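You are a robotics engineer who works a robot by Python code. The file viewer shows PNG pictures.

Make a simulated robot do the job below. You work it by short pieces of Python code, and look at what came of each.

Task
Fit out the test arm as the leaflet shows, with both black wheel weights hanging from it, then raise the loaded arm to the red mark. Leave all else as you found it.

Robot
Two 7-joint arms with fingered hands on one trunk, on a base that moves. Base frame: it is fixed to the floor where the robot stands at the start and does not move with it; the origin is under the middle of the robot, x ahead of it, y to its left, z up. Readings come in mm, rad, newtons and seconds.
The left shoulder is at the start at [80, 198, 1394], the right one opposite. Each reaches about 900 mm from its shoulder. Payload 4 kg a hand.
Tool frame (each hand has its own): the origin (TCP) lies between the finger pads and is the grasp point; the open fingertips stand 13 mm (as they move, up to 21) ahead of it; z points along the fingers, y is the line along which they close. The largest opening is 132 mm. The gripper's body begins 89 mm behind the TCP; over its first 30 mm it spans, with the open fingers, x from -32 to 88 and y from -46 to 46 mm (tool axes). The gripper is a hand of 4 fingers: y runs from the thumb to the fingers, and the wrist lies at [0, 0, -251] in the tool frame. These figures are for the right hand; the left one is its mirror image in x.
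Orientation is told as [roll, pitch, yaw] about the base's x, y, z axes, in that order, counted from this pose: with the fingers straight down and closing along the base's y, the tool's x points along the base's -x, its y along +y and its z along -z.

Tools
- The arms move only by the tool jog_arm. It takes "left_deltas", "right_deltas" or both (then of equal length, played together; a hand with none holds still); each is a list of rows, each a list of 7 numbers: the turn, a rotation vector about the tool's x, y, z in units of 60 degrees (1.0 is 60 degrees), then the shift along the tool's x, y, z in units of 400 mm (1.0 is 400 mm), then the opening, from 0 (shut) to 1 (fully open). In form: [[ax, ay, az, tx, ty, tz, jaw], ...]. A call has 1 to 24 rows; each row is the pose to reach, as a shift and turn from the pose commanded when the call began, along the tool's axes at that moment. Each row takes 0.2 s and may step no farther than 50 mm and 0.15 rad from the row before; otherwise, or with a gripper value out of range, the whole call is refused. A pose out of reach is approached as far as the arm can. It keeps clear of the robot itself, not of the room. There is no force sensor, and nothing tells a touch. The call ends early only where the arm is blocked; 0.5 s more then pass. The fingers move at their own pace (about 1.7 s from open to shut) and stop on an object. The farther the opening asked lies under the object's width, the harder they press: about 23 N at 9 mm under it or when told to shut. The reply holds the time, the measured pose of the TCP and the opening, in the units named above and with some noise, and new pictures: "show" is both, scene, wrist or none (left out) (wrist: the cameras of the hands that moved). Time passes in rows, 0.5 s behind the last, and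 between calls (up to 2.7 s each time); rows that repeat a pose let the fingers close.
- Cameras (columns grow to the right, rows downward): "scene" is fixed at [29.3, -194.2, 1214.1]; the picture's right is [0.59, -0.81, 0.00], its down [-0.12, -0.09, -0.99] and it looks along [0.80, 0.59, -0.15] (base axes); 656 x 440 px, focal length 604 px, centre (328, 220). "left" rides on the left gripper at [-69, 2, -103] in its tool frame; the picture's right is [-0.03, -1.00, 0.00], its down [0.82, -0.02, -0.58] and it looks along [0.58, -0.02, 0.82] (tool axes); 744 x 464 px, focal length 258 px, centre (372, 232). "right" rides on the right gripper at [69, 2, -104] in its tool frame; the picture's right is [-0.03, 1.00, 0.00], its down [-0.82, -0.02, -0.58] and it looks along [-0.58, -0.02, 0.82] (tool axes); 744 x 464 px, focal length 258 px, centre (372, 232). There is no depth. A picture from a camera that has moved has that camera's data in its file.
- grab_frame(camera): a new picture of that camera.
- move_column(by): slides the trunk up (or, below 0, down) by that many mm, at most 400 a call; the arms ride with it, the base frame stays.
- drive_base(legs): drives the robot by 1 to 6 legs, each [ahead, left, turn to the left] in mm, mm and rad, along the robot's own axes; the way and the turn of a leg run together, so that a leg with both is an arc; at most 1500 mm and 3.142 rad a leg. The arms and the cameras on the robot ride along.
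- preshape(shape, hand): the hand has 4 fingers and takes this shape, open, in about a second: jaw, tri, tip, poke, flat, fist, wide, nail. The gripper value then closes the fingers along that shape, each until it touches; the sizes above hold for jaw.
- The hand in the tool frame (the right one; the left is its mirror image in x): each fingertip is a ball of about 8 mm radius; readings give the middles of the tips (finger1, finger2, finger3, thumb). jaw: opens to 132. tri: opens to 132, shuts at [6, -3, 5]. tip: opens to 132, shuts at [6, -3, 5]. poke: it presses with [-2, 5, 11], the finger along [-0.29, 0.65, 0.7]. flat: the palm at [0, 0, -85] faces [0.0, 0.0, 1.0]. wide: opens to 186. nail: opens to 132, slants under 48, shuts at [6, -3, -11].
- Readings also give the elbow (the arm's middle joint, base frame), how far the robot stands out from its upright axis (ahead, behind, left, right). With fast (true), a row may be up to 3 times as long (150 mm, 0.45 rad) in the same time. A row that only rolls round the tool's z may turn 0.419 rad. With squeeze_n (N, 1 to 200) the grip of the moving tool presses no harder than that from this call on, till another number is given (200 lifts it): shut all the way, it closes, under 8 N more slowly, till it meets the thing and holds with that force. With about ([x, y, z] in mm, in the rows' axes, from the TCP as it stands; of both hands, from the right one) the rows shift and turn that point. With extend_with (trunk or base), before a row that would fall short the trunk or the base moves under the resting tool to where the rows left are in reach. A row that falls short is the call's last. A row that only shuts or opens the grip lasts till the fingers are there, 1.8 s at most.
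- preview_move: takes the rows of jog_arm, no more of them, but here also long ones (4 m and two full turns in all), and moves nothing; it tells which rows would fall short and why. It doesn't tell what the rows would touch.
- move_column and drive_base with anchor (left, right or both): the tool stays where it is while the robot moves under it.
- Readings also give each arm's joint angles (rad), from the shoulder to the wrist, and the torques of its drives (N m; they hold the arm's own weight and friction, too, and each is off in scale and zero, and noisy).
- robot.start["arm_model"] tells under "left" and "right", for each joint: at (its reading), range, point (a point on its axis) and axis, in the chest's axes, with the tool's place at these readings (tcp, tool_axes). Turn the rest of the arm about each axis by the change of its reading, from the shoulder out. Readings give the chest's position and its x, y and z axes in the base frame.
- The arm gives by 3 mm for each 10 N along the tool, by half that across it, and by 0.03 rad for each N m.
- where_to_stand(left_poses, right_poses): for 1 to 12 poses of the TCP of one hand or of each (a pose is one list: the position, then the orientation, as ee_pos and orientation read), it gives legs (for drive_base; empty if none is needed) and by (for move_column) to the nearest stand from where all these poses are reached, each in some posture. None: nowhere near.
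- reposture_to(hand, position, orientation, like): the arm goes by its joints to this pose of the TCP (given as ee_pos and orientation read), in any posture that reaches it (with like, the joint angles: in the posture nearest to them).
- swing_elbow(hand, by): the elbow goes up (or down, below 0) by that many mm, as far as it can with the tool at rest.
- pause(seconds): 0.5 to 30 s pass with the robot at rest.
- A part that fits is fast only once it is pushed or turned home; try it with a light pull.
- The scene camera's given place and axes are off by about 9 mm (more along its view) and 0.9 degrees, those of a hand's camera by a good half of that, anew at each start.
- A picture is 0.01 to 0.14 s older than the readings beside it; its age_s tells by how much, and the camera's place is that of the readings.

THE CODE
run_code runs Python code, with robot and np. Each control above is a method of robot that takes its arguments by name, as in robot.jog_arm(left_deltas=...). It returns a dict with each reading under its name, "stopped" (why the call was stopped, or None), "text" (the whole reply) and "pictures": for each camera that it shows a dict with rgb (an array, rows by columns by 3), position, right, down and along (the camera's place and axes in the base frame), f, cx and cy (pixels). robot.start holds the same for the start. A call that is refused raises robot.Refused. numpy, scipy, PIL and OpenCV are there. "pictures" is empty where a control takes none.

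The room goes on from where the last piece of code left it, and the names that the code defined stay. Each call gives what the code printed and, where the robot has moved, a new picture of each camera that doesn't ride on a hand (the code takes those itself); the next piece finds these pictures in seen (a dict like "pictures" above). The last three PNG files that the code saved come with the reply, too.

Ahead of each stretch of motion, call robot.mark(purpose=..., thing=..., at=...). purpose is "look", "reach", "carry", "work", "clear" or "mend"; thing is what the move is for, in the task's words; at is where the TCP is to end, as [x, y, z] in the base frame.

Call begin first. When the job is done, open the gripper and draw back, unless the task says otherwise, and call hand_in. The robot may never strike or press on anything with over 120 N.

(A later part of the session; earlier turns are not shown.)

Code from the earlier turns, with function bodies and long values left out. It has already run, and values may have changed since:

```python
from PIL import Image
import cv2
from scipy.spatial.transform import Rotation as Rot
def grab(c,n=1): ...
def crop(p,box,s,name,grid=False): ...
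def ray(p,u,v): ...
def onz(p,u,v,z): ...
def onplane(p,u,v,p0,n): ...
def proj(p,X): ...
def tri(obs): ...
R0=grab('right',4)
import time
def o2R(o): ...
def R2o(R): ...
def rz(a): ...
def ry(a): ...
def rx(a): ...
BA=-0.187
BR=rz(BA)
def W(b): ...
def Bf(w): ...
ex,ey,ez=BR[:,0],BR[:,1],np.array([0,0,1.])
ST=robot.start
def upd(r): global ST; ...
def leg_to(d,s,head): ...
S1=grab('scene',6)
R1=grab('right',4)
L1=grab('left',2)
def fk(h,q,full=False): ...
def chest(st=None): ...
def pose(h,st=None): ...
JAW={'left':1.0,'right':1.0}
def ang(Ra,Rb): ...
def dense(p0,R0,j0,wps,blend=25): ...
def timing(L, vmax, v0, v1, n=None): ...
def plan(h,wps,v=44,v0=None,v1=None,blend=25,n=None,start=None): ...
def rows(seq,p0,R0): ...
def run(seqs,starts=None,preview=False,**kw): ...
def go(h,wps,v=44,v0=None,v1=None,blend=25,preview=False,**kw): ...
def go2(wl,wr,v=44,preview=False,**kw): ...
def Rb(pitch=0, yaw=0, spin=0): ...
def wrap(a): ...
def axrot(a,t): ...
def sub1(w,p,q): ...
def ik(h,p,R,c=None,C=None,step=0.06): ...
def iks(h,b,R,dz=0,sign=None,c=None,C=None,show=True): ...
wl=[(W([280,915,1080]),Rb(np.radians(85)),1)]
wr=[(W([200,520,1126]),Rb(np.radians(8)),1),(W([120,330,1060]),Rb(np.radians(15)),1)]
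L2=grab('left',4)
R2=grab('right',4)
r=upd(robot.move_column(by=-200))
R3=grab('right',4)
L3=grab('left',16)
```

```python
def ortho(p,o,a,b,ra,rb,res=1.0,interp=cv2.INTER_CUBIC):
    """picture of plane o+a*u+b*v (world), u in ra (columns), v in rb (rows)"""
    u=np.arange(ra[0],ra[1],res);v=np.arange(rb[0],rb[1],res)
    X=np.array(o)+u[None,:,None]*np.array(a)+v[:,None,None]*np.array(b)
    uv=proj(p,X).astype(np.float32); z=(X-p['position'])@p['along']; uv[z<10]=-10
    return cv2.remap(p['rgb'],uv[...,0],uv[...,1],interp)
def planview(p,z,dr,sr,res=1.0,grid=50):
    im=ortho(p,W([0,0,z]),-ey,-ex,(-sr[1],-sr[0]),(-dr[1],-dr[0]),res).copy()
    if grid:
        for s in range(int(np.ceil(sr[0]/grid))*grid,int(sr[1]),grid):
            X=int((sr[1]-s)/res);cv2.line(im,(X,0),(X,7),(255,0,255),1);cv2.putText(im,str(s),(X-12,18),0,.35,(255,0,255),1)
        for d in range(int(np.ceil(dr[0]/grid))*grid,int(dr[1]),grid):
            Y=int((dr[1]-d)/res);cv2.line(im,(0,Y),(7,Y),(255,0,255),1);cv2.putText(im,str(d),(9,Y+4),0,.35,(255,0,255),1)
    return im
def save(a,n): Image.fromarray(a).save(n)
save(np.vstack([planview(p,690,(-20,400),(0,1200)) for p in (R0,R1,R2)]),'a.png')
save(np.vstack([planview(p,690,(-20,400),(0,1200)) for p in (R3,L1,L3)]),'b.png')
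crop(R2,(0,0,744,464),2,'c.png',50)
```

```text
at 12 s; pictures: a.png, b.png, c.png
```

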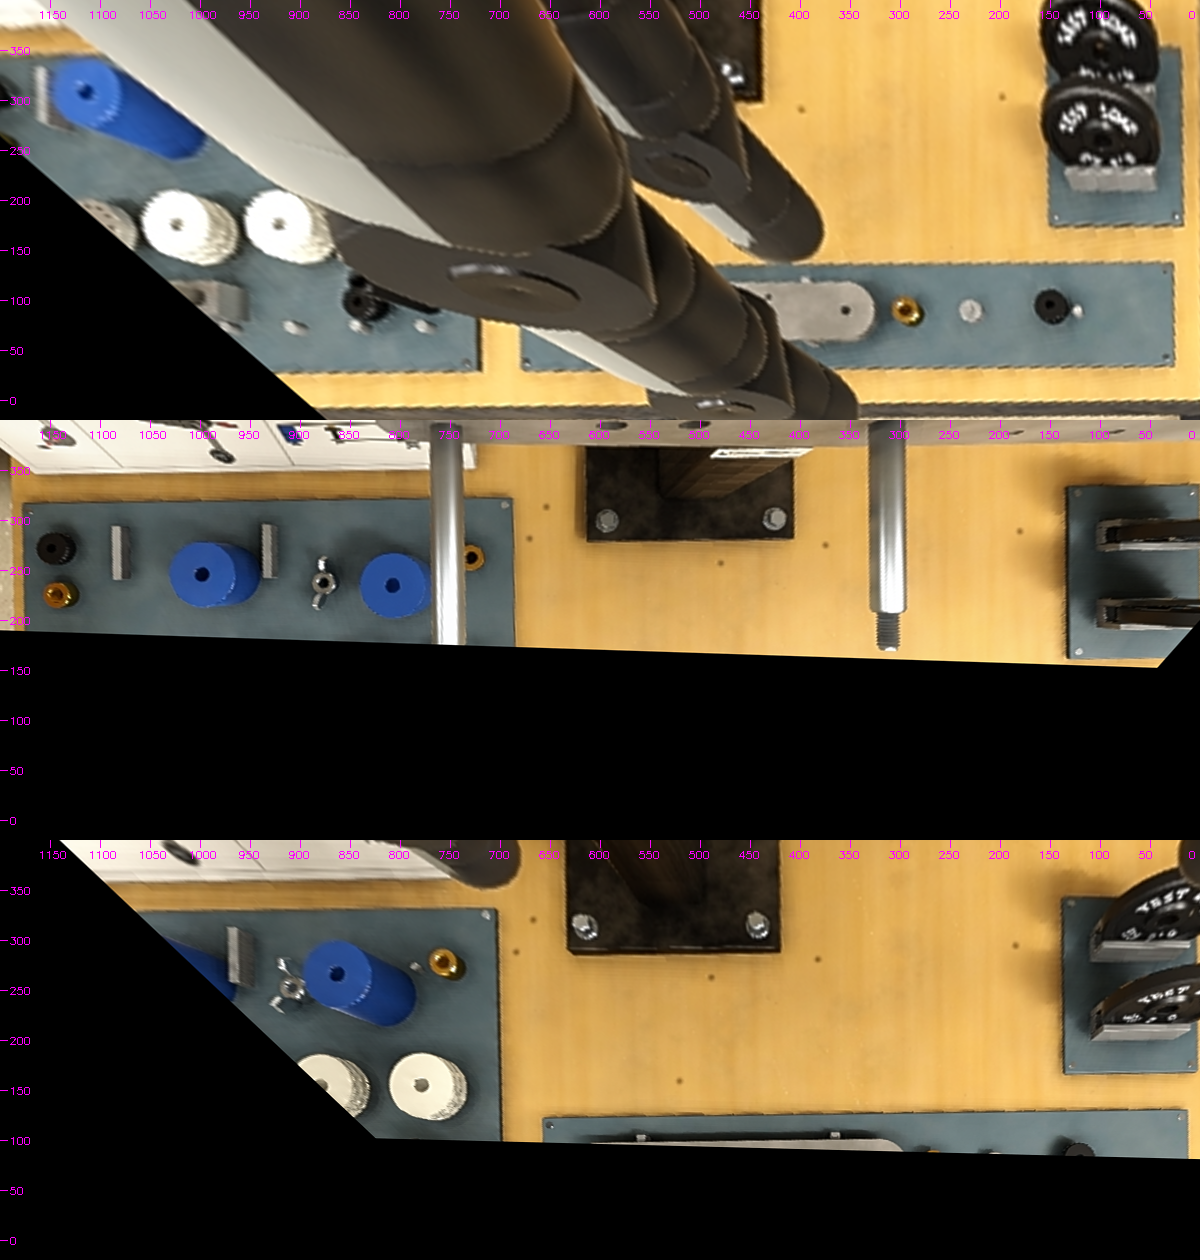

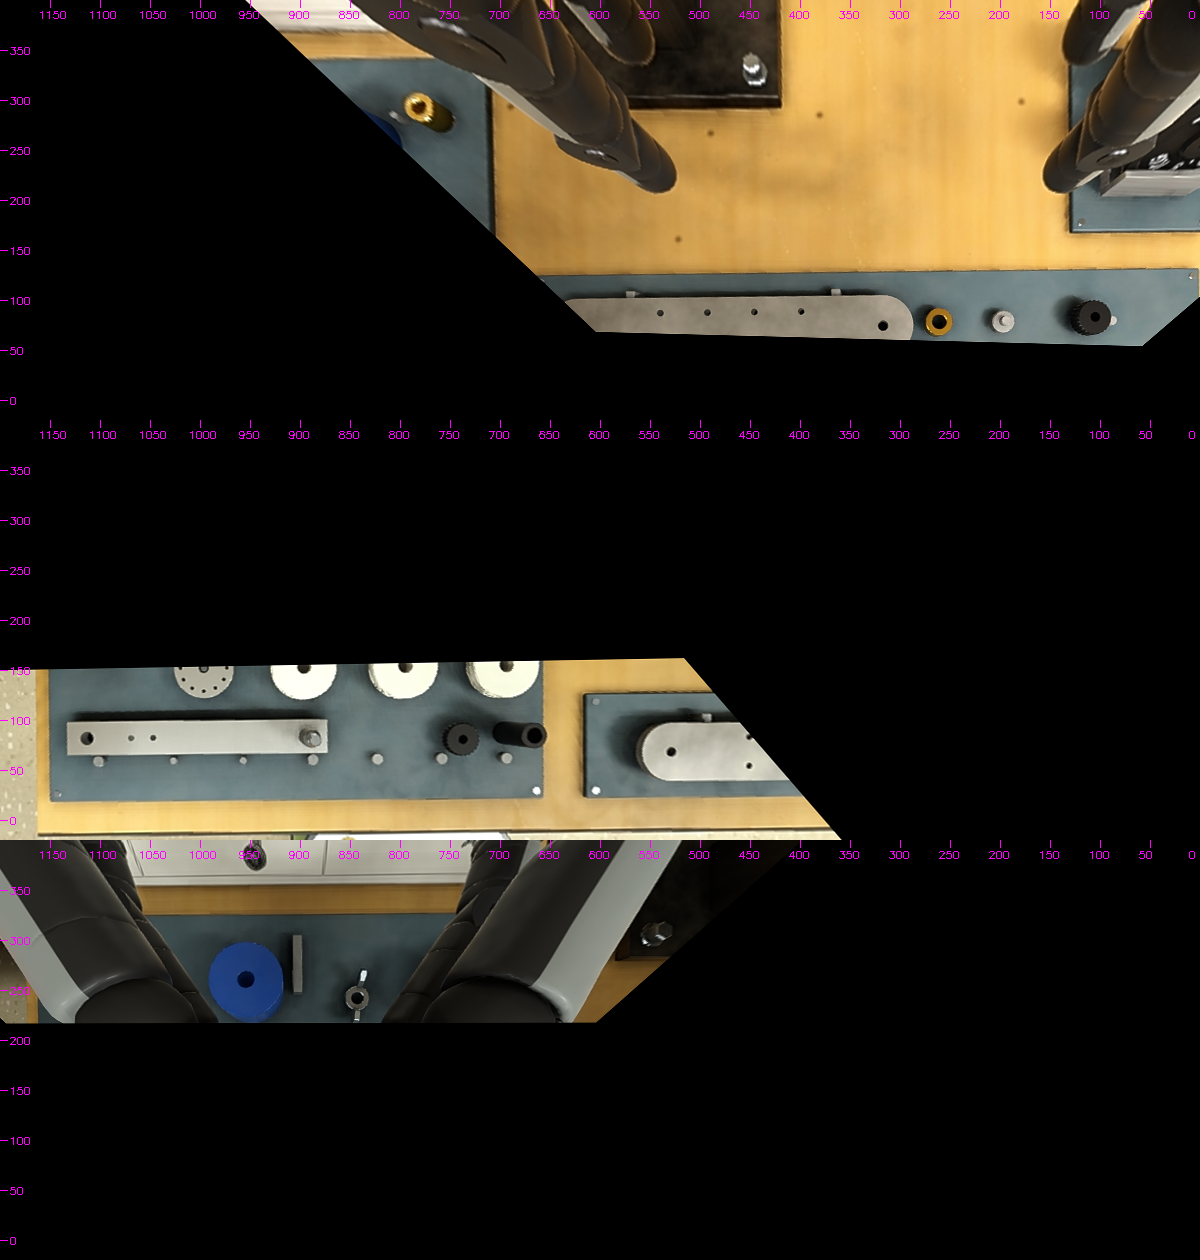

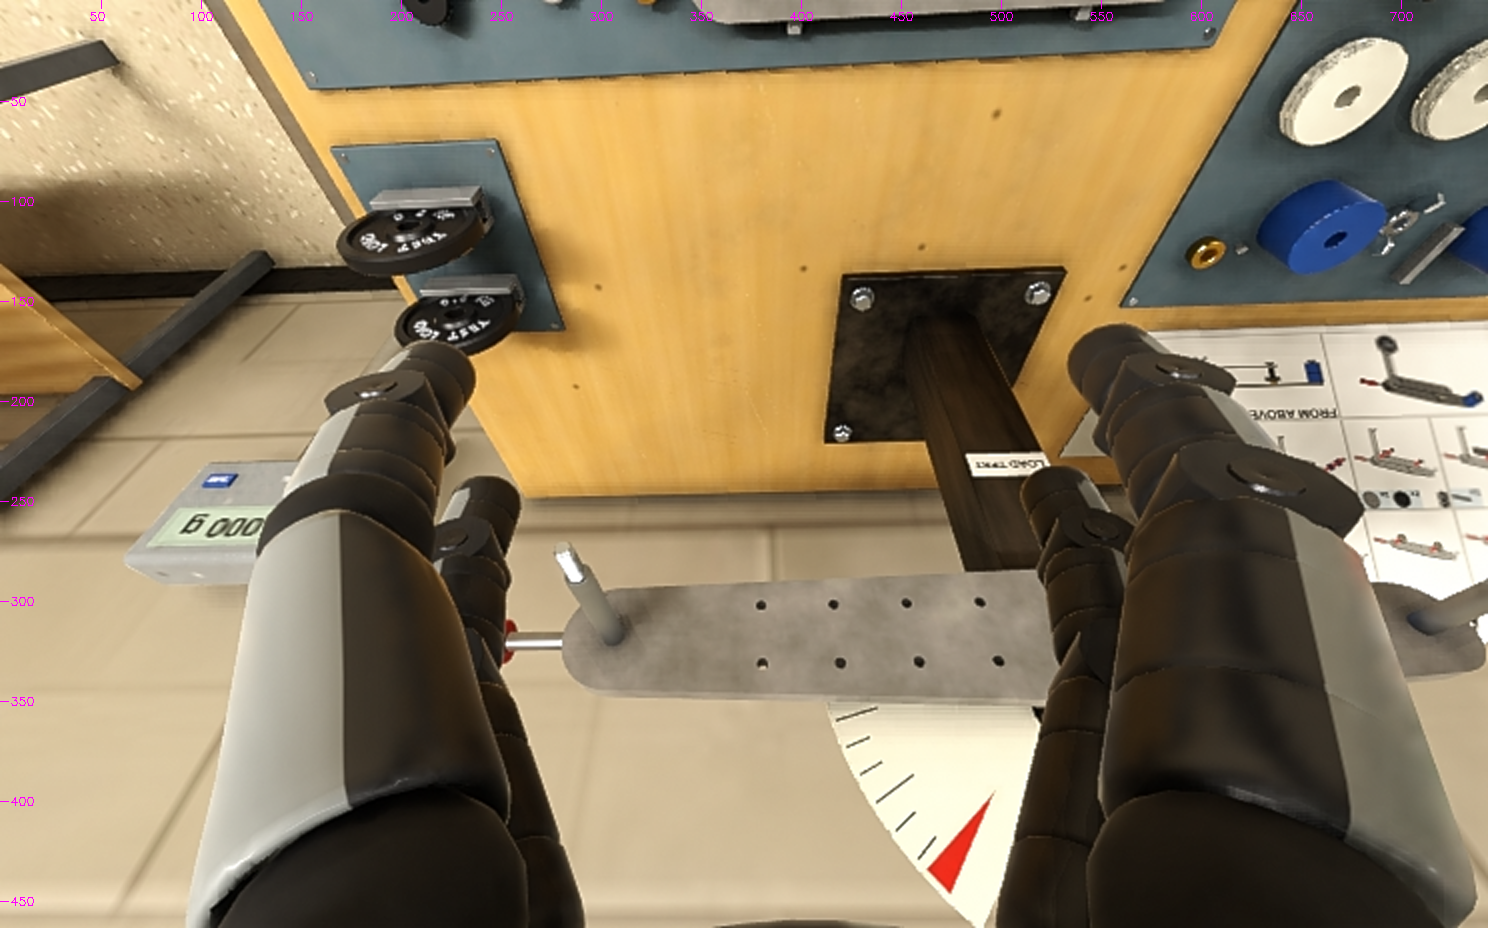

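```python
from scipy.optimize import least_squares
from scipy.sparse import lil_matrix
PIC={}
def reg(n,p,cam,stance): p['cam']=cam;p['stance']=stance;p['name']=n;PIC[n]=p;return p
S=grab('scene',1); S=dict(S1)
reg('S',S,'scene',None);reg('R0',R0,'right',0)
for n,p in dict(R1=R1,R2=R2,R3=R3).items(): reg(n,p,'right',1)
for n,p in dict(L1=L1,L2=L2,L3=L3).items(): reg(n,p,'left',1)
M={'spA':dict(R0=(431.7,269.3),R1=(134.5,94.3),R2=(299,143.3),R3=(272,221.2)),
'spB':dict(R0=(499.5,274.4),R1=(235.2,81.8),R2=(401.4,134),R3=(412.2,211.8),S=(425,390.5)),
'spC':dict(R1=(290.2,67.8),R2=(460.5,123.3),R3=(495.2,200.5),S=(381.5,378)),
'spD':dict(R2=(498,56.8),R3=(563,123.3),S=(337.8,386.5)),
'spE':dict(R1=(398.2,80),R2=(561.2,133.5)),
'spF':dict(R1=(389,100),R2=(543.8,148.8)),
'spG':dict(R0=(402.3,296.2),R2=(288,192.8),R3=(263.3,269.2)),
'm2BR':dict(R1=(411,100.5),R2=(566.3,150.3),S=(334,344.5)),
'm2FR':dict(L1=(566,119.7),R0=(672,217.6),S=(236.8,375.5)),
'm1FL':dict(L1=(606.6,119.7),R0=(651.3,214.3),S=(252.8,383.6)),
'm1BL':dict(L1=(645,44),R2=(604.8,16.3)),
'm1BR':dict(R0=(388,209),R2=(155.5,38.8),R3=(33,101)),
'wFL':dict(R0=(425.3,232.8),R1=(57,12),R2=(245.3,76),R3=(182,148)),
'wFR':dict(R0=(379.2,227),R2=(172.3,78.3),R3=(75,151)),
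'wBL':dict(R1=(118,118),R2=(277.3,162.5)),
'bFR':dict(R0=(516,285.6),R1=(266.5,97),R2=(431,149.3),R3=(452.7,231.8),S=(411.2,372.3)),
'bFL':dict(R1=(356,92.3),R2=(519.3,146.3),L3=(709,355),S=(357.3,352.3)),
'bBL':dict(R1=(363,186.3),L3=(690,234)),
'bBR':dict(R0=(490.8,325.2),R2=(421,216.3),R3=(433.3,293.3),S=(461,351.5)),
'blue1':dict(R1=(591.8,48.3),L2=(337,455),L3=(320.3,400.6),S=(248.3,311)),
'blue2':dict(R1=(480.3,45),R2=(667.3,118.8),S=(284.8,326.3)),
'pul1':dict(R2=(673.5,48.3),L1=(589,5),S=(269,347.3)),
'h1b':dict(R2=(489.8,301),R1=(163.5,147.5),S=(407.3,232)),
'h2b':dict(R2=(453,301.3),R1=(116.8,149.5),S=(422.5,234.2)),
'h3b':dict(R2=(416.5,301.8),R1=(70.5,151.5),S=(438.8,236.3)),
'h4b':dict(R2=(380.2,302.3),R1=(24,153.5),S=(455.7,239)),
'h1t':dict(R2=(499.2,330.2),R1=(133.8,160.8),S=(407.5,216.7)),
'h2t':dict(R2=(459.5,330.5),R1=(80.5,163),S=(423,218.5)),
'h3t':dict(R2=(420,331.2),R1=(28,165.3)),
'hbig1':dict(R1=(317.2,146.3),S=(361.8,217.7)),'hbig2':dict(R1=(357,144.8),S=(352.2,216.7)),
'leafTR':dict(S=(376.5,236),R1=(446.5,275.5),L2=(510.5,193),L3=(593,7.5)),
'leafBR':dict(S=(336.8,339),R1=(425,121),L2=(489,378.5)),
'phole':dict(R0=(518.8,214),R3=(355.8,23)),
'bush1':dict(R0=(495.5,210.5),R3=(285.5,31)),
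}
OBS={k:{n:(u,v,1.0) for n,(u,v) in d.items()} for k,d in M.items()}
CAL={c:np.zeros(7) for c in('left','right','scene')}   # rotvec(3), shift(3) in camera axes, df/f
STN={0:np.zeros(3),1:np.zeros(3)}; REF=1
PN={}; PT={}
C0=W([0,600,0])
def fix(p,cal=None,stn=None,pn=None):
    cal=CAL[p['cam']] if cal is None else cal
    R=np.stack([p['right'],p['down'],p['along']],1); U,_,Vt=np.linalg.svd(R);R=U@Vt
    pos=p['position']+R@cal[3:6]; R=R@Rot.from_rotvec(cal[:3]).as_matrix()
    pn=PN.get(p.get('name'),np.zeros(6)) if pn is None else pn
    pos=pos+pn[3:]; R=Rot.from_rotvec(pn[:3]).as_matrix()@R
    if p['stance'] is not None:
        g=STN[p['stance']] if stn is None else stn
        G=rz(g[2]); pos=C0+G@(pos-C0)+[g[0],g[1],0]; R=G@R
    return dict(rgb=p['rgb'],position=pos,right=R[:,0],down=R[:,1],along=R[:,2],f=p['f']*(1+cal[6]),cx=p['cx']-.5,cy=p['cy']-.5)
def F(n): return fix(PIC[n])
def ba(verbose=True,sp=(0.0012,0.4),thr=1.2):
    fs=[k for k in OBS if len(OBS[k])>=2]; ns=sorted({n for k in fs for n in OBS[k]}); cs=list(CAL); ss=[s for s in STN if s!=REF]
    for k in fs:
        if k not in PT: PT[k]=tri([(F(n),o[0],o[1]) for n,o in OBS[k].items()])[0]
    x0=np.r_[np.concatenate([CAL[c] for c in cs]),np.concatenate([STN[s] for s in ss]),np.concatenate([PN.get(n,np.zeros(6)) for n in ns]),np.concatenate([PT[k] for k in fs])]
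    i1=7*len(cs);i2=i1+3*len(ss);i3=i2+6*len(ns)
    sig=np.r_[np.concatenate([[.007]*3+[3.5]*3+[.002] if c!='scene' else [.012]*3+[7]*3+[.002] for c in cs]),[30,30,.03]*len(ss),([sp[0]]*3+[sp[1]]*3)*len(ns)]
    by={n:[(j,)+tuple(OBS[k][n]) for j,k in enumerate(fs) if n in OBS[k]] for n in ns}; by={n:np.array(v) for n,v in by.items()}
    def res(x,rob=True):
        X=x[i3:].reshape(-1,3);out=[x[:i3]/sig]
        for a,n in enumerate(ns):
            p=PIC[n];c=cs.index(p['cam']);s=p['stance']
            q=fix(p,x[7*c:7*c+7],x[i1+3*ss.index(s):][:3] if s in ss else np.zeros(3),x[i2+6*a:i2+6*a+6])
            o=by[n]; e=((proj(q,X[o[:,0].astype(int)])-o[:,1:3])/(0.4*o[:,3:4])).ravel()
            if rob: e=np.sign(e)*np.sqrt(4*np.log1p(e*e/4))
            out.append(e)
        return np.concatenate(out)
    m=len(res(x0));Jp=lil_matrix((m,len(x0)),dtype=int);Jp[np.arange(i3),np.arange(i3)]=1;r0=i3
    for a,n in enumerate(ns):
        p=PIC[n];c=cs.index(p['cam']);k=2*len(by[n])
        Jp[r0:r0+k,7*c:7*c+7]=1;Jp[r0:r0+k,i2+6*a:i2+6*a+6]=1
        if p['stance'] in ss: b=i1+3*ss.index(p['stance']);Jp[r0:r0+k,b:b+3]=1
        for t,j in enumerate(by[n][:,0].astype(int)): Jp[r0+2*t:r0+2*t+2,i3+3*j:i3+3*j+3]=1
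        r0+=k
    from scipy.optimize._numdiff import approx_derivative,group_columns
    from scipy.sparse.linalg import spsolve
    import scipy.sparse as sps
    Jp=Jp.tocsr();grp=group_columns(Jp);x=x0.copy();sc=np.r_[sig,np.ones(len(x0)-i3)]
    for it in range(12):
        e=res(x,False);J=approx_derivative(lambda y:res(y*sc,False),x/sc,method='2-point',abs_step=1e-5,sparsity=(Jp,grp))
        w=np.ones(m); 
        if it>=2: w[i3:]=1/(1+(e[i3:]/2.5)**2)
        H=(J.T@sps.diags(w)@J+1e-6*sps.eye(len(x))).tocsc(); dx=-spsolve(H,J.T@(w*e)); x=x+dx*sc
        if it>4 and abs(dx).max()<.01: break
    for a,c in enumerate(cs): CAL[c]=x[7*a:7*a+7].copy()
    for a,s in enumerate(ss): STN[s]=x[i1+3*a:i1+3*a+3].copy()
    for a,n in enumerate(ns): PN[n]=x[i2+6*a:i2+6*a+6].copy()
    for a,k in enumerate(fs): PT[k]=x[i3+3*a:i3+3*a+3].copy()
    from scipy.sparse.linalg import splu
    lu=splu(H); E=np.zeros((len(x),i2));E[np.arange(i2),np.arange(i2)]=1; sd=np.sqrt(np.diag(lu.solve(E)[:i2]))*sig[:i2]
    if verbose:
        for a,c in enumerate(cs): print(c,'rot mrad',(CAL[c][:3]*1e3).round(1),'t',CAL[c][3:6].round(2),'df',CAL[c][6].round(4),'sd',(sd[7*a:7*a+3]*1e3).round(1),sd[7*a+3:7*a+6].round(2))
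        print('stances',{s:STN[s].round(4) for s in ss})
        for n in ns:
            q=F(n);o=by[n];e=proj(q,x[i3:].reshape(-1,3)[o[:,0].astype(int)])-o[:,1:3];en=np.linalg.norm(e,axis=1)
            print(n,len(o),'med %.2f'%np.median(en),'pn',(PN[n][:3]*1e3).round(1),PN[n][3:].round(1),[(fs[int(o[t,0])],round(en[t],1)) for t in np.where(en>thr)[0]][:6])
ba()
for k in M: print(k,Bf(PT[k]).round(1),end='; ')
```

```text
left rot mrad [-2.  -5.4 -2.9] t [-3.15 -0.05  4.3 ] df 0.0009 sd [3.3 3.1 2.6] [2.52 2.02 1.11]
right rot mrad [ 5.9 -9.7 -5.9] t [-2.53  1.09  4.5 ] df 0.0003 sd [2.5 2.5 1.7] [2.44 1.84 1.29]
scene rot mrad [10.1 -5.4 -4.4] t [ 4.31 -0.93  0.99] df -0.0 sd [3.  2.7 2.9] [3.59 3.87 3.76]
stances {0: array([-2.396, -2.46 ,  0.004])}
L1 4 med 0.21 pn [ 0.5  0.1 -0.6] [-0.   0.1 -0. ] []
L2 3 med 0.23 pn [-1.  -0.5 -0.8] [-0.  -0.4  0.1] []
L3 4 med 0.09 pn [0.5 0.5 0.6] [ 0.1  0.3 -0.1] []
R0 12 med 0.36 pn [-0.3  0.2  0. ] [-0. -0. -0.] []
R1 24 med 0.07 pn [0.4 0.3 0.3] [-0.1  0.2 -0.2] [('bBL', np.float64(33.1))]
R2 25 med 0.16 pn [-0.6  0.5 -0.5] [-0.1 -0.4 -0. ] []
R3 12 med 0.12 pn [ 0.3 -0.9  0.2] [0.2 0.1 0.3] []
S 22 med 0.26 pn [ 0.  -0.1  0.1] [ 0. -0.  0.] [('leafTR', np.float64(5.9))]
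spA [288.9 181.2 700.9]; spB [275.  373.2 700.7]; spC [257.3 475.9 700.5]; spD [157.7 507.4 699.8]; spE [281.3 662.7 701.3]; spF [312.6 646.8 700.5]; spG [410.4 126.4 701.6]; m2BR [313.8 686.6 705.6]; m2FR [ 28.6 683.3 705.6]; m1FL [ 29.4 627.7 705.9]; m1BL [113.9 628.6 706.5]; m1BR [121.4  22.2 705.4]; wFL [171.5 127.3 705. ]; wFR [172.3  12.4 704.3]; wBL [327.4 129.1 704.4]; bFR [298.8 428.4 715.7]; bFL [296.5 588.5 716.2]; bBL [377.3 599.7 799.3]; bBR [477.  429.8 717.4]; blue1 [245.7 949.3 745.5]; blue2 [236.1 781.5 744.9]; pul1 [145.4 726.3 728.6]; h1b [ 298.4  449.2 1015.8]; h2b [ 298.9  409.3 1015.6]; h3b [ 299.5  369.3 1015.7]; h4b [ 299.9  329.  1015.8]; h1t [ 298.3  449.5 1047.6]; h2t [ 298.8  409.5 1047.6]; h3t [ 299.5  369.5 1047.7]; hbig1 [ 296.4  579.1 1032. ]; hbig2 [ 296.3  608.9 1031.3]; leafTR [496.3 716.5 966.7]; leafBR [349.6 714.3 704.1]; phole [ 71.5 314.8 722.5]; bush1 [ 76.1 264.2 714.5];
at 12 s; pictures: none, as the robot has not moved
```

```python
del OBS['bBL']; del OBS['leafTR']['S']; PT.pop('leafTR')
ba(False)
def setB(a):
    global BA,BR,ex,ey
    BA=a;BR=rz(a);ex,ey=BR[:,0],BR[:,1]
setB(-0.1745)
for k in M:
    if k in OBS: print(k,Bf(PT[k]).round(1),end='; ')
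save(np.vstack([planview(F('R1'),716,(170,340),(660,1160),.35,20),planview(F('L1'),720,(10,170),(660,1160),.35,20)]),'a.png')
save(np.vstack([planview(F('R3'),714.5,(40,140),(60,360),.22,20),planview(F('L3'),720,(200,320),(750,1050),.22,20)]),'b.png')
crop(S,(150,300,250,350),12,'c.png',10)
```

```text
spA [290.9 177.4 701.1]; spB [279.5 369.6 700.8]; spC [263.1 472.5 700.6]; spD [164.  505.2 699.9]; spE [289.7 659.  701.1]; spF [320.7 642.6 700.4]; spG [411.6 121.1 701.9]; m2BR [322.4 682.5 705.4]; m2FR [ 37.2 682.7 705.5]; m1FL [ 37.3 627.1 705.9]; m1BL [121.8 626.9 706.5]; m1BR [121.4  20.6 705.6]; wFL [172.8 125.1 705.2]; wFR [172.2  10.2 704.4]; wBL [328.6 124.8 704.6]; bFR [304.  424.4 715.8]; bFL [303.9 584.6 716.1]; bBR [481.9 423.5 717.6]; blue1 [257.8 946.4 744.9]; blue2 [246.  778.5 744.6]; pul1 [154.6 724.3 728.5]; h1b [ 303.8  445.3 1015.8]; h2b [ 303.8  405.4 1015.7]; h3b [ 303.8  365.4 1015.8]; h4b [ 303.7  325.1 1015.9]; h1t [ 303.7  445.6 1047.6]; h2t [ 303.7  405.6 1047.6]; h3t [ 303.8  365.6 1047.7]; hbig1 [ 303.5  575.2 1031.8]; hbig2 [ 303.9  605.  1031. ]; leafTR [505.7 709.9 966.7]; leafBR [358.6 709.8 703.8]; phole [ 75.3 313.8 722.5]; bush1 [ 79.2 263.1 714.5];
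at 12 s; pictures: a.png, b.png, c.png
```

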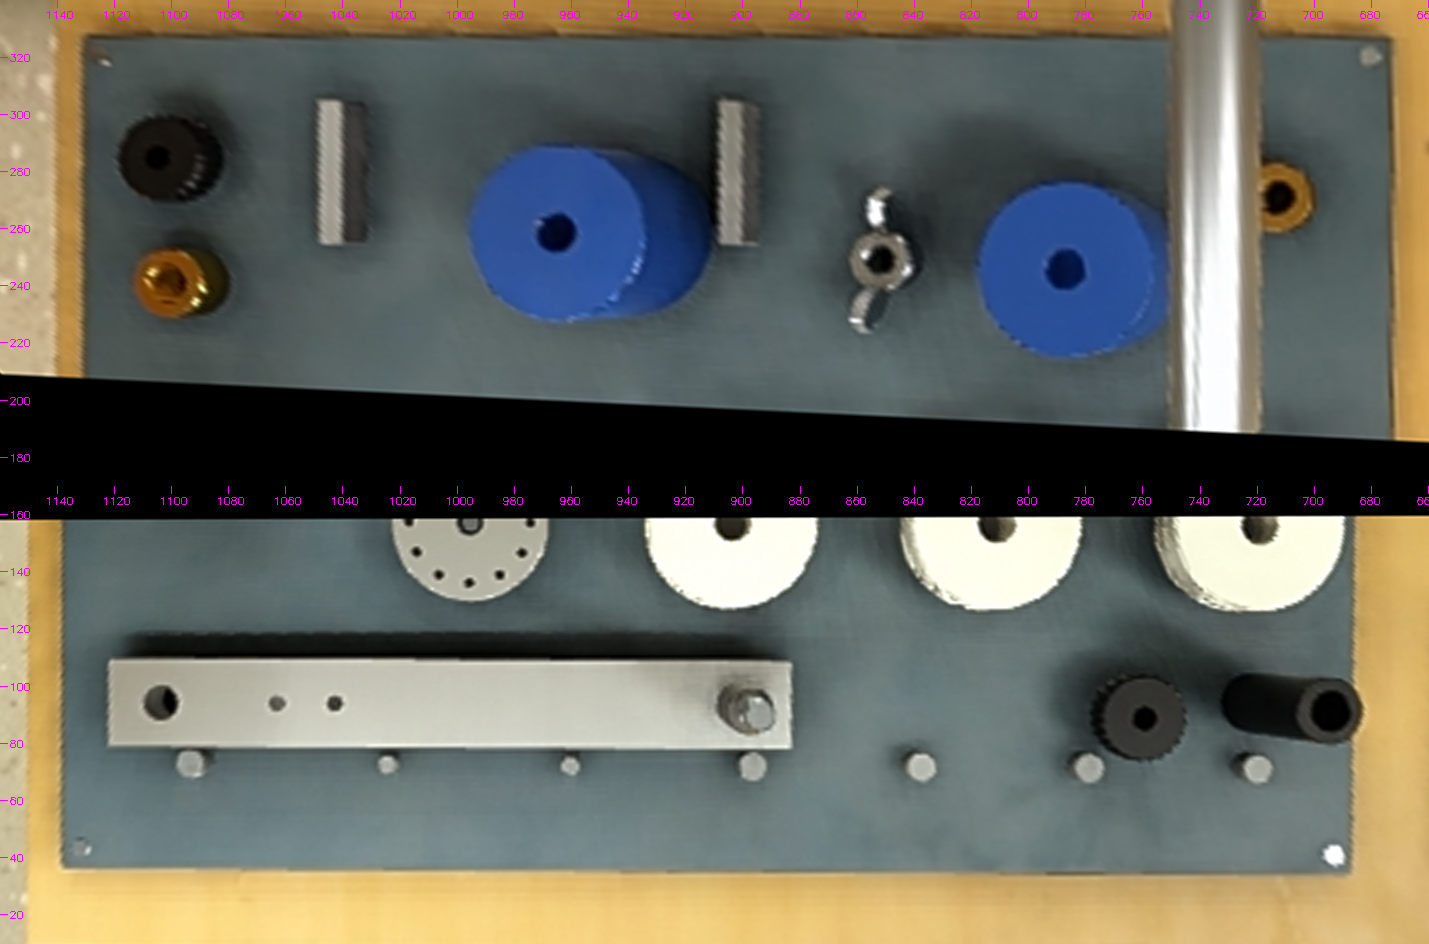

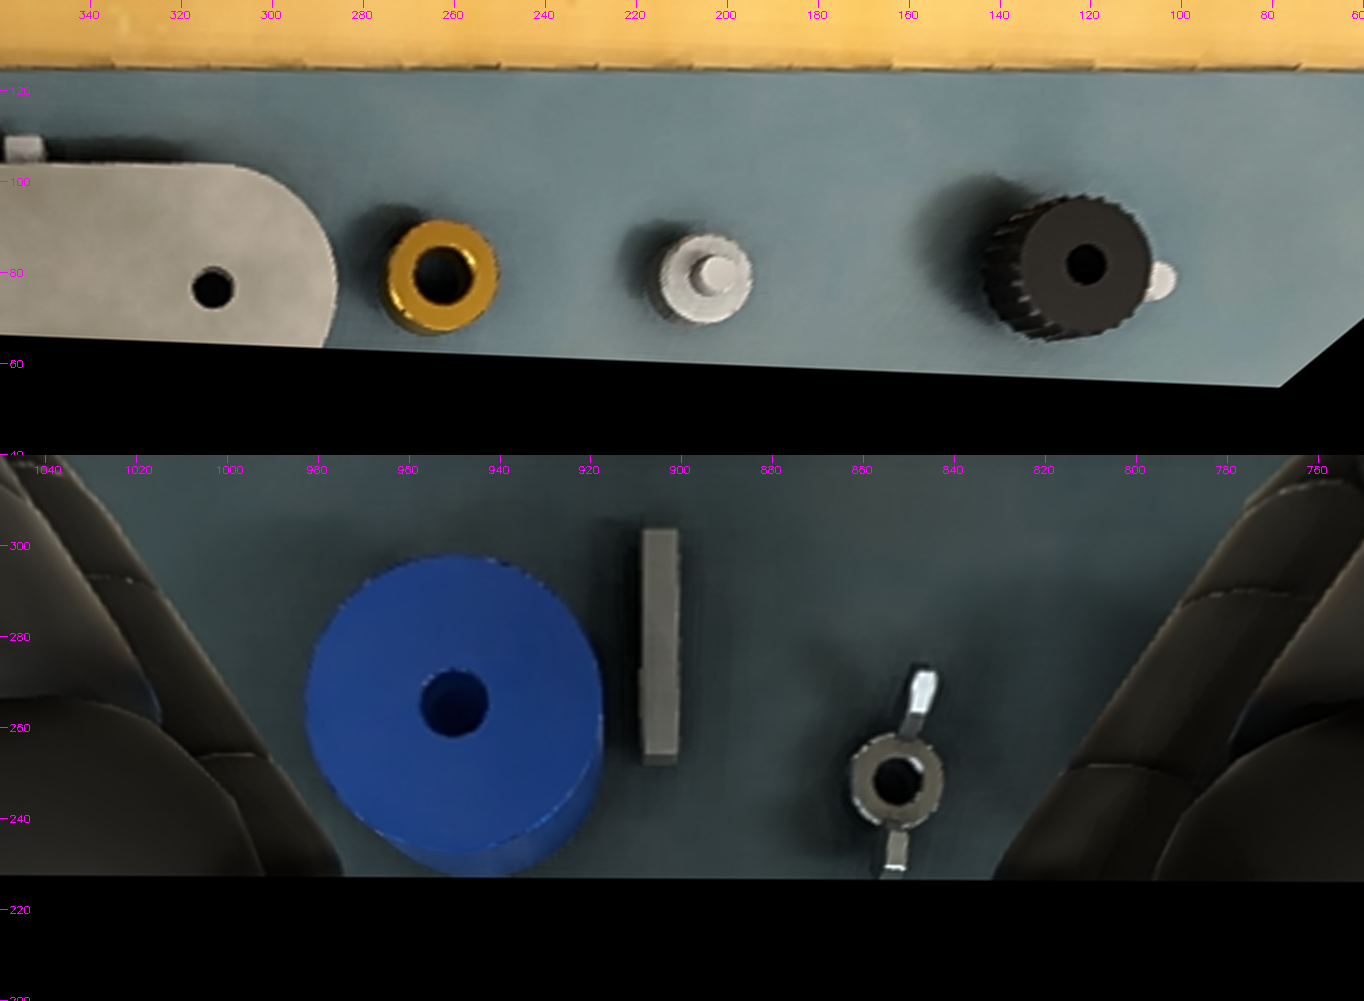

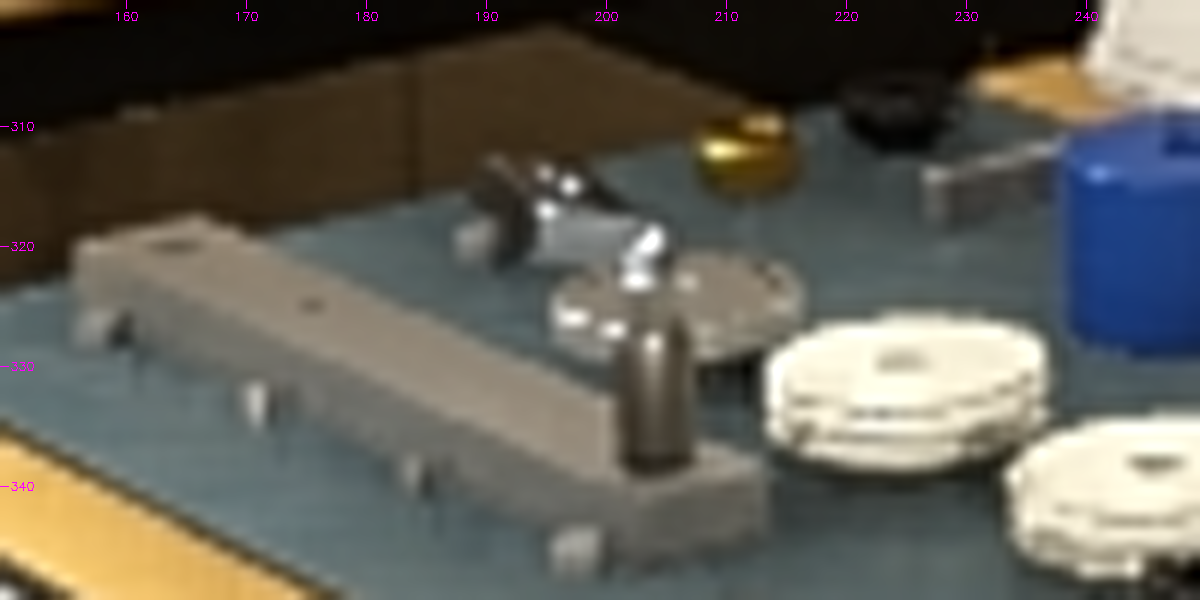

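```python
dg=np.radians
wl=[(W([352,1040,770]),Rb(dg(68)),1)]
iks('left',[352,1040,770],Rb(dg(68)))
robot.mark(purpose='look',thing='leaflet step 11',at=wl[-1][0].tolist())
go('left',[(W([300,1010,830]),Rb(dg(73)),1)]+wl,v=40)
L4=reg('L4',grab('left',12),'left',1)
crop(L4,(0,0,744,464),2,'a.png',50);crop(L4,(260,130,500,310),6,'b.png')
```

```text
left [352, 1040, 770] n 7 f 1.26..1.62 [ 0.56 -0.02  0.56  1.01  1.11 -0.75  0.74  1.56  0.98]
left at [ 352.6 1043.   769.3] err [ 0.6  3.  -0.7] rot err [-0.001 -0.004  0.001] grip 131.9 q [0.571, 0.108, 0.251, 1.264, 1.079, -0.799, 0.817] t 13.6
at 14 s; pictures: scene, a.png, b.png
```

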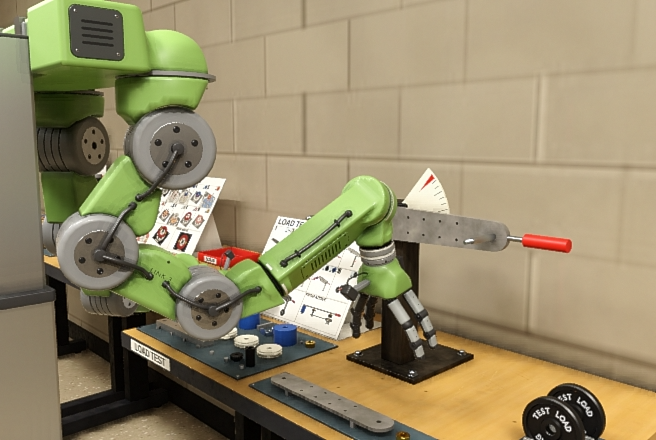

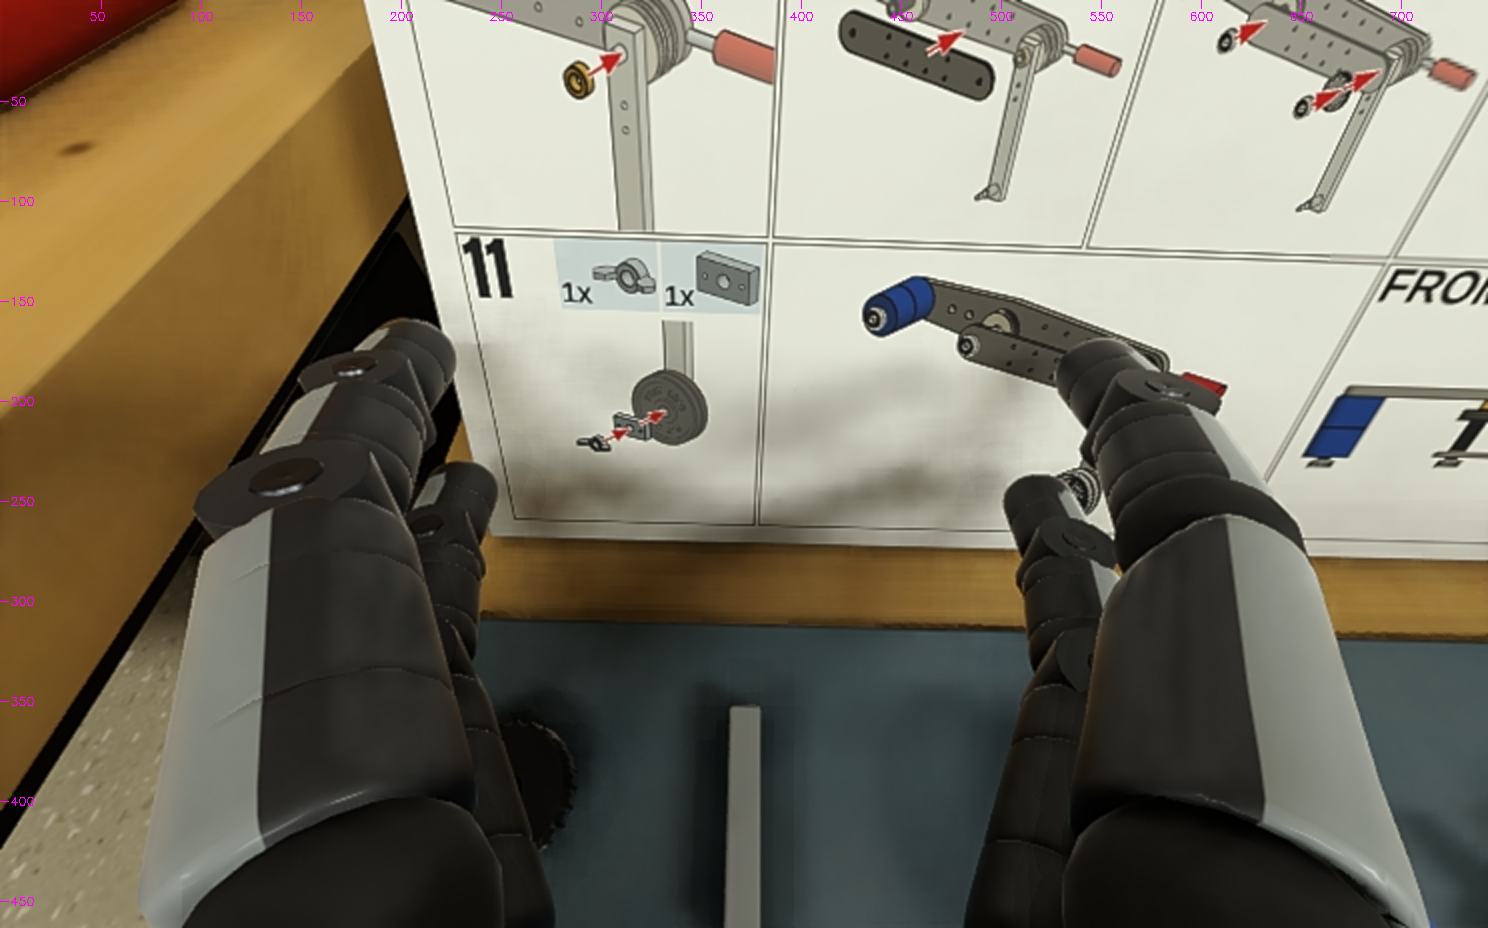

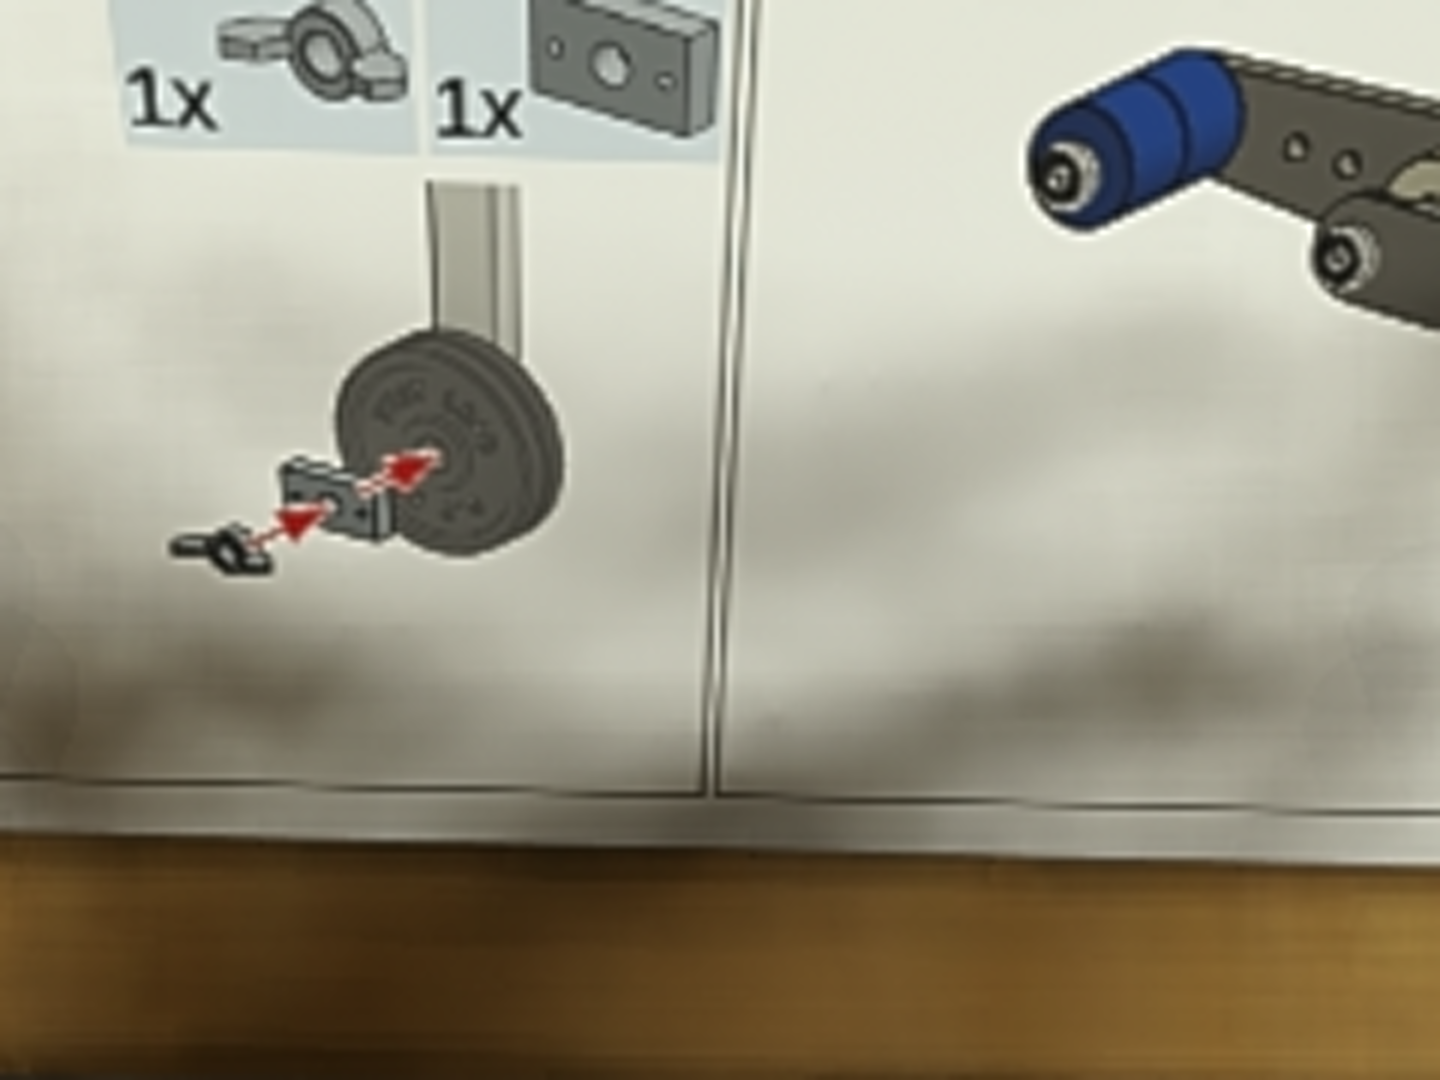

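```python
FN={}  # feature -> (a,b,halfsize,refpic)
def gray(a): return cv2.cvtColor(a,cv2.COLOR_RGB2GRAY).astype(np.float32)
def mmpp(q,X,a,b):
    u=proj(q,X);J=np.stack([proj(q,X+a)-u,proj(q,X+b)-u],1);s=np.linalg.svd(J)[1];return 1/s[0],1/s[1]
def match(k,n,search=4,minncc=.85,X=None):
    a,b,hs,ref=FN[k]; qr=F(ref);q=F(n); nrm=np.cross(a,b)
    X=PT[k] if X is None else X
    Xr=onplane(qr,*OBS[k][ref][:2],X,nrm)
    if (X-q['position'])@q['along']<30 or np.sign((q['position']-X)@nrm)!=np.sign((qr['position']-X)@nrm): return None
    u=proj(q,X);H,Wd=q['rgb'].shape[:2]
    if not(6<u[0]<Wd-6 and 6<u[1]<H-6): return None
    m1=mmpp(qr,X,a,b);m2=mmpp(q,X,a,b)
    if m2[1]>hs/2.2: return None
    res=max(min(m1[0],m2[0])*.7,hs/24); nh=int(hs/res);ns=int(search/res)+2
    T=gray(ortho(qr,Xr,a,b,(-nh*res,(nh+.5)*res),(-nh*res,(nh+.5)*res),res))
    I=gray(ortho(q,X,a,b,(-(nh+ns)*res,(nh+ns+.5)*res),(-(nh+ns)*res,(nh+ns+.5)*res),res))
    s1=np.sqrt(m1[0]*m1[1]);s2=np.sqrt(m2[0]*m2[1]);sg=max(s1,s2)*.95
    T=cv2.GaussianBlur(T,(0,0),max(np.sqrt(max(sg**2-(.8*s1)**2,0))/res,.3));I=cv2.GaussianBlur(I,(0,0),max(np.sqrt(max(sg**2-(.8*s2)**2,0))/res,.3))
    if T.std()<1.0: return None
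    C=cv2.matchTemplate(I,T,cv2.TM_CCOEFF_NORMED);y,x=np.unravel_index(C.argmax(),C.shape)
    if C[y,x]<minncc or x in(0,C.shape[1]-1) or y in(0,C.shape[0]-1): return None
    Z=C[y-1:y+2,x-1:x+2];g=np.array([Z[1,2]-Z[1,0],Z[2,1]-Z[0,1]])/2
    Hh=np.array([[Z[1,2]+Z[1,0]-2*Z[1,1],(Z[2,2]+Z[0,0]-Z[0,2]-Z[2,0])/4],[0,Z[2,1]+Z[0,1]-2*Z[1,1]]]);Hh[1,0]=Hh[0,1]
    ev=np.linalg.eigvalsh(Hh)
    if ev[1]>=0 or ev[1]/ev[0]<.12: return None
    d=-np.linalg.solve(Hh,g)
    return proj(q,X+a*(x+d[0]-ns)*res+b*(y+d[1]-ns)*res),C[y,x]
def addplane(tag,ref,o,a,b,ra,rb,hs,nmax,others,mind=20,search=5,ql=.03):
    q=F(ref);res=.6;G=cv2.GaussianBlur(gray(ortho(q,o,a,b,ra,rb,res)),(0,0),1.2)
    msk=cv2.erode((G>0).astype(np.uint8),np.ones((31,31)))
    cs=cv2.goodFeaturesToTrack(G,nmax,ql,mind/res,blockSize=9,mask=msk);cnt=0
    for i,(x,y) in enumerate(cs[:,0]):
        k=f'{tag}{i}';X=o+a*(ra[0]+x*res)+b*(rb[0]+y*res);FN[k]=(a,b,hs,ref);PT[k]=X;OBS[k]={ref:(*proj(q,X),1.0)}
        for n in others:
            m=match(k,n,search)
            if m: OBS[k][n]=(*m[0],1.0)
        if len(OBS[k])<2: del OBS[k],PT[k],FN[k]
        else: cnt+=1
    print(tag,cnt)
def track(n,search=4,minncc=.87):
    c=0
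    for k in FN:
        if FN[k][3]==n: continue
        m=match(k,n,search,minncc)
        if m: OBS[k][n]=(*m[0],1.0);c+=1
    return c
def prune(t=1.5):
    for k in list(FN):
        for n in list(OBS[k]):
            if n!=FN[k][3] and np.linalg.norm(proj(F(n),PT[k])-OBS[k][n][:2])>t: del OBS[k][n]
lo=PT['leafBR'];lb=PT['leafTR']-PT['leafBR'];lb-=ey*(lb@ey);lb/=np.linalg.norm(lb)
addplane('lf','L3',lo,ey,lb,(0,400),(0,300),10,90,['L2','L4','R1','R2','R3'],mind=18)
addplane('lg','L4',lo,ey,lb,(0,400),(0,200),10,50,['L2','L3','R1','R2','R3'],mind=16)
addplane('lh','L2',lo,ey,lb,(0,400),(0,300),12,60,['L3','L4','R1','R2','R3'],mind=22)
t=time.time();ba(False);prune();ba();print(time.time()-t)
print('neighbour edge',[Bf(onz(F('L1'),u,v,z)).round() for z in(780,800) for u,v in((112,0),(180,166))])
print(tri([(F('L4'),37.5,74),(F('L4'),37.5,74.1),(F('S'),200,280)])[0])
for z in (780,800,820): print(z,Bf(onz(F('L4'),187,25,z)).round(),Bf(onz(F('L4'),0,208,z)).round(),Bf(onz(F('L3'),0,286,z)).round(),Bf(onz(F('L3'),145,195,z)).round())
```

```text
lf 75
lg 25
lh 51
left rot mrad [-5.9 -0.8 -5.5] t [-3.5  -0.31  5.75] df 0.0005 sd [1.8 1.8 1.6] [2.41 1.54 0.89]
right rot mrad [ 6.3 -8.2 -4.3] t [-3.24  0.66  3.73] df 0.0007 sd [2.  1.8 1.5] [2.38 1.46 1.01]
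scene rot mrad [10.7 -6.  -2.9] t [ 4.97 -0.37  2.01] df 0.0003 sd [2.9 2.6 2.5] [3.43 3.67 3.56]
stances {0: array([-2.131, -1.709,  0.003])}
L1 4 med 0.31 pn [ 0.4  0.2 -0.8] [-0.   0.1  0. ] []
L2 144 med 0.08 pn [-0.5 -0.9 -0.7] [ 0.1 -0.3  0.3] []
L3 141 med 0.05 pn [ 0.9  0.7 -0.1] [-0.2  0.3 -0.3] []
L4 41 med 0.05 pn [-1.2  0.2  1.1] [ 0.2 -0.  -0.1] []
R0 12 med 0.35 pn [-0.7  0.5  0. ] [-0.  -0.  -0.1] []
R1 104 med 0.07 pn [-0.   0.3 -0.3] [-0.2  0.1 -0.1] [('lg28', np.float64(2.2))]
R2 81 med 0.11 pn [-0.8  0.7 -0.4] [ 0.  -0.3 -0.2] []
R3 22 med 0.09 pn [ 1.2 -1.3  0.8] [0.1 0.2 0.4] []
S 21 med 0.28 pn [ 0.  -0.1  0.1] [ 0. -0.  0.] []
1.0985932350158691
neighbour edge [array([ 148., 1181.,  780.]), array([  -6., 1186.,  780.]), array([ 146., 1166.,  800.]), array([   2., 1171.,  800.])]
[964.636 812.827 942.227]
780 [ 531. 1196.  780.] [ 347. 1198.  780.] [ 329. 1210.  780.] [ 465. 1183.  780.]
800 [ 475. 1162.  800.] [ 333. 1164.  800.] [ 314. 1177.  800.] [ 435. 1153.  800.]
820 [ 418. 1128.  820.] [ 318. 1130.  820.] [ 299. 1144.  820.] [ 405. 1123.  820.]
at 14 s; pictures: none, as the robot has not moved
```

```python
b=Bf(onz(F('R1'),686.5,30.5,714.5));print(b)
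robot.mark(purpose='reach',thing='brass bush',at=W([b[0],b[1],716]).tolist())
r=upd(robot.preshape(shape='tri',hand='left'));JAW['left']=1.0
print(r['left_fingertips'],r['left_grip_width'],Bf(r['left_ee_pos']))
go('left',[(W([290,1060,795]),Rb(dg(35)),.6),(W([b[0]-6,b[1]-4,775]),Rb(0),.36)],v=42)
print(ST['left_fingertips'])
L5=reg('L5',grab('left',6),'left',1)
crop(L5,(0,0,744,464),2,'a.png',50)
```

```text
[ 241.489 1103.659  714.5  ]
[[-18.4, 73.9, 5.2], [18.1, 74.0, 5.2], [18.2, -73.1, 4.2], [-17.8, -73.8, 4.9]] 131.9 [ 352.767 1042.477  769.2  ]
left at [ 234.2 1098.5  774.3] err [-1.2 -1.2 -0.7] rot err [-0.006 -0.     0.001] grip 44.1 q [0.552, 0.475, 0.583, 0.74, 0.817, -2.255, 1.854] t 17.3
[[-17.5, 28.9, 4.7], [17.4, 29.4, 5.1], [18.5, -29.2, 5.0], [-18.2, -30.4, 5.3]]
at 17 s; pictures: scene, a.png
```

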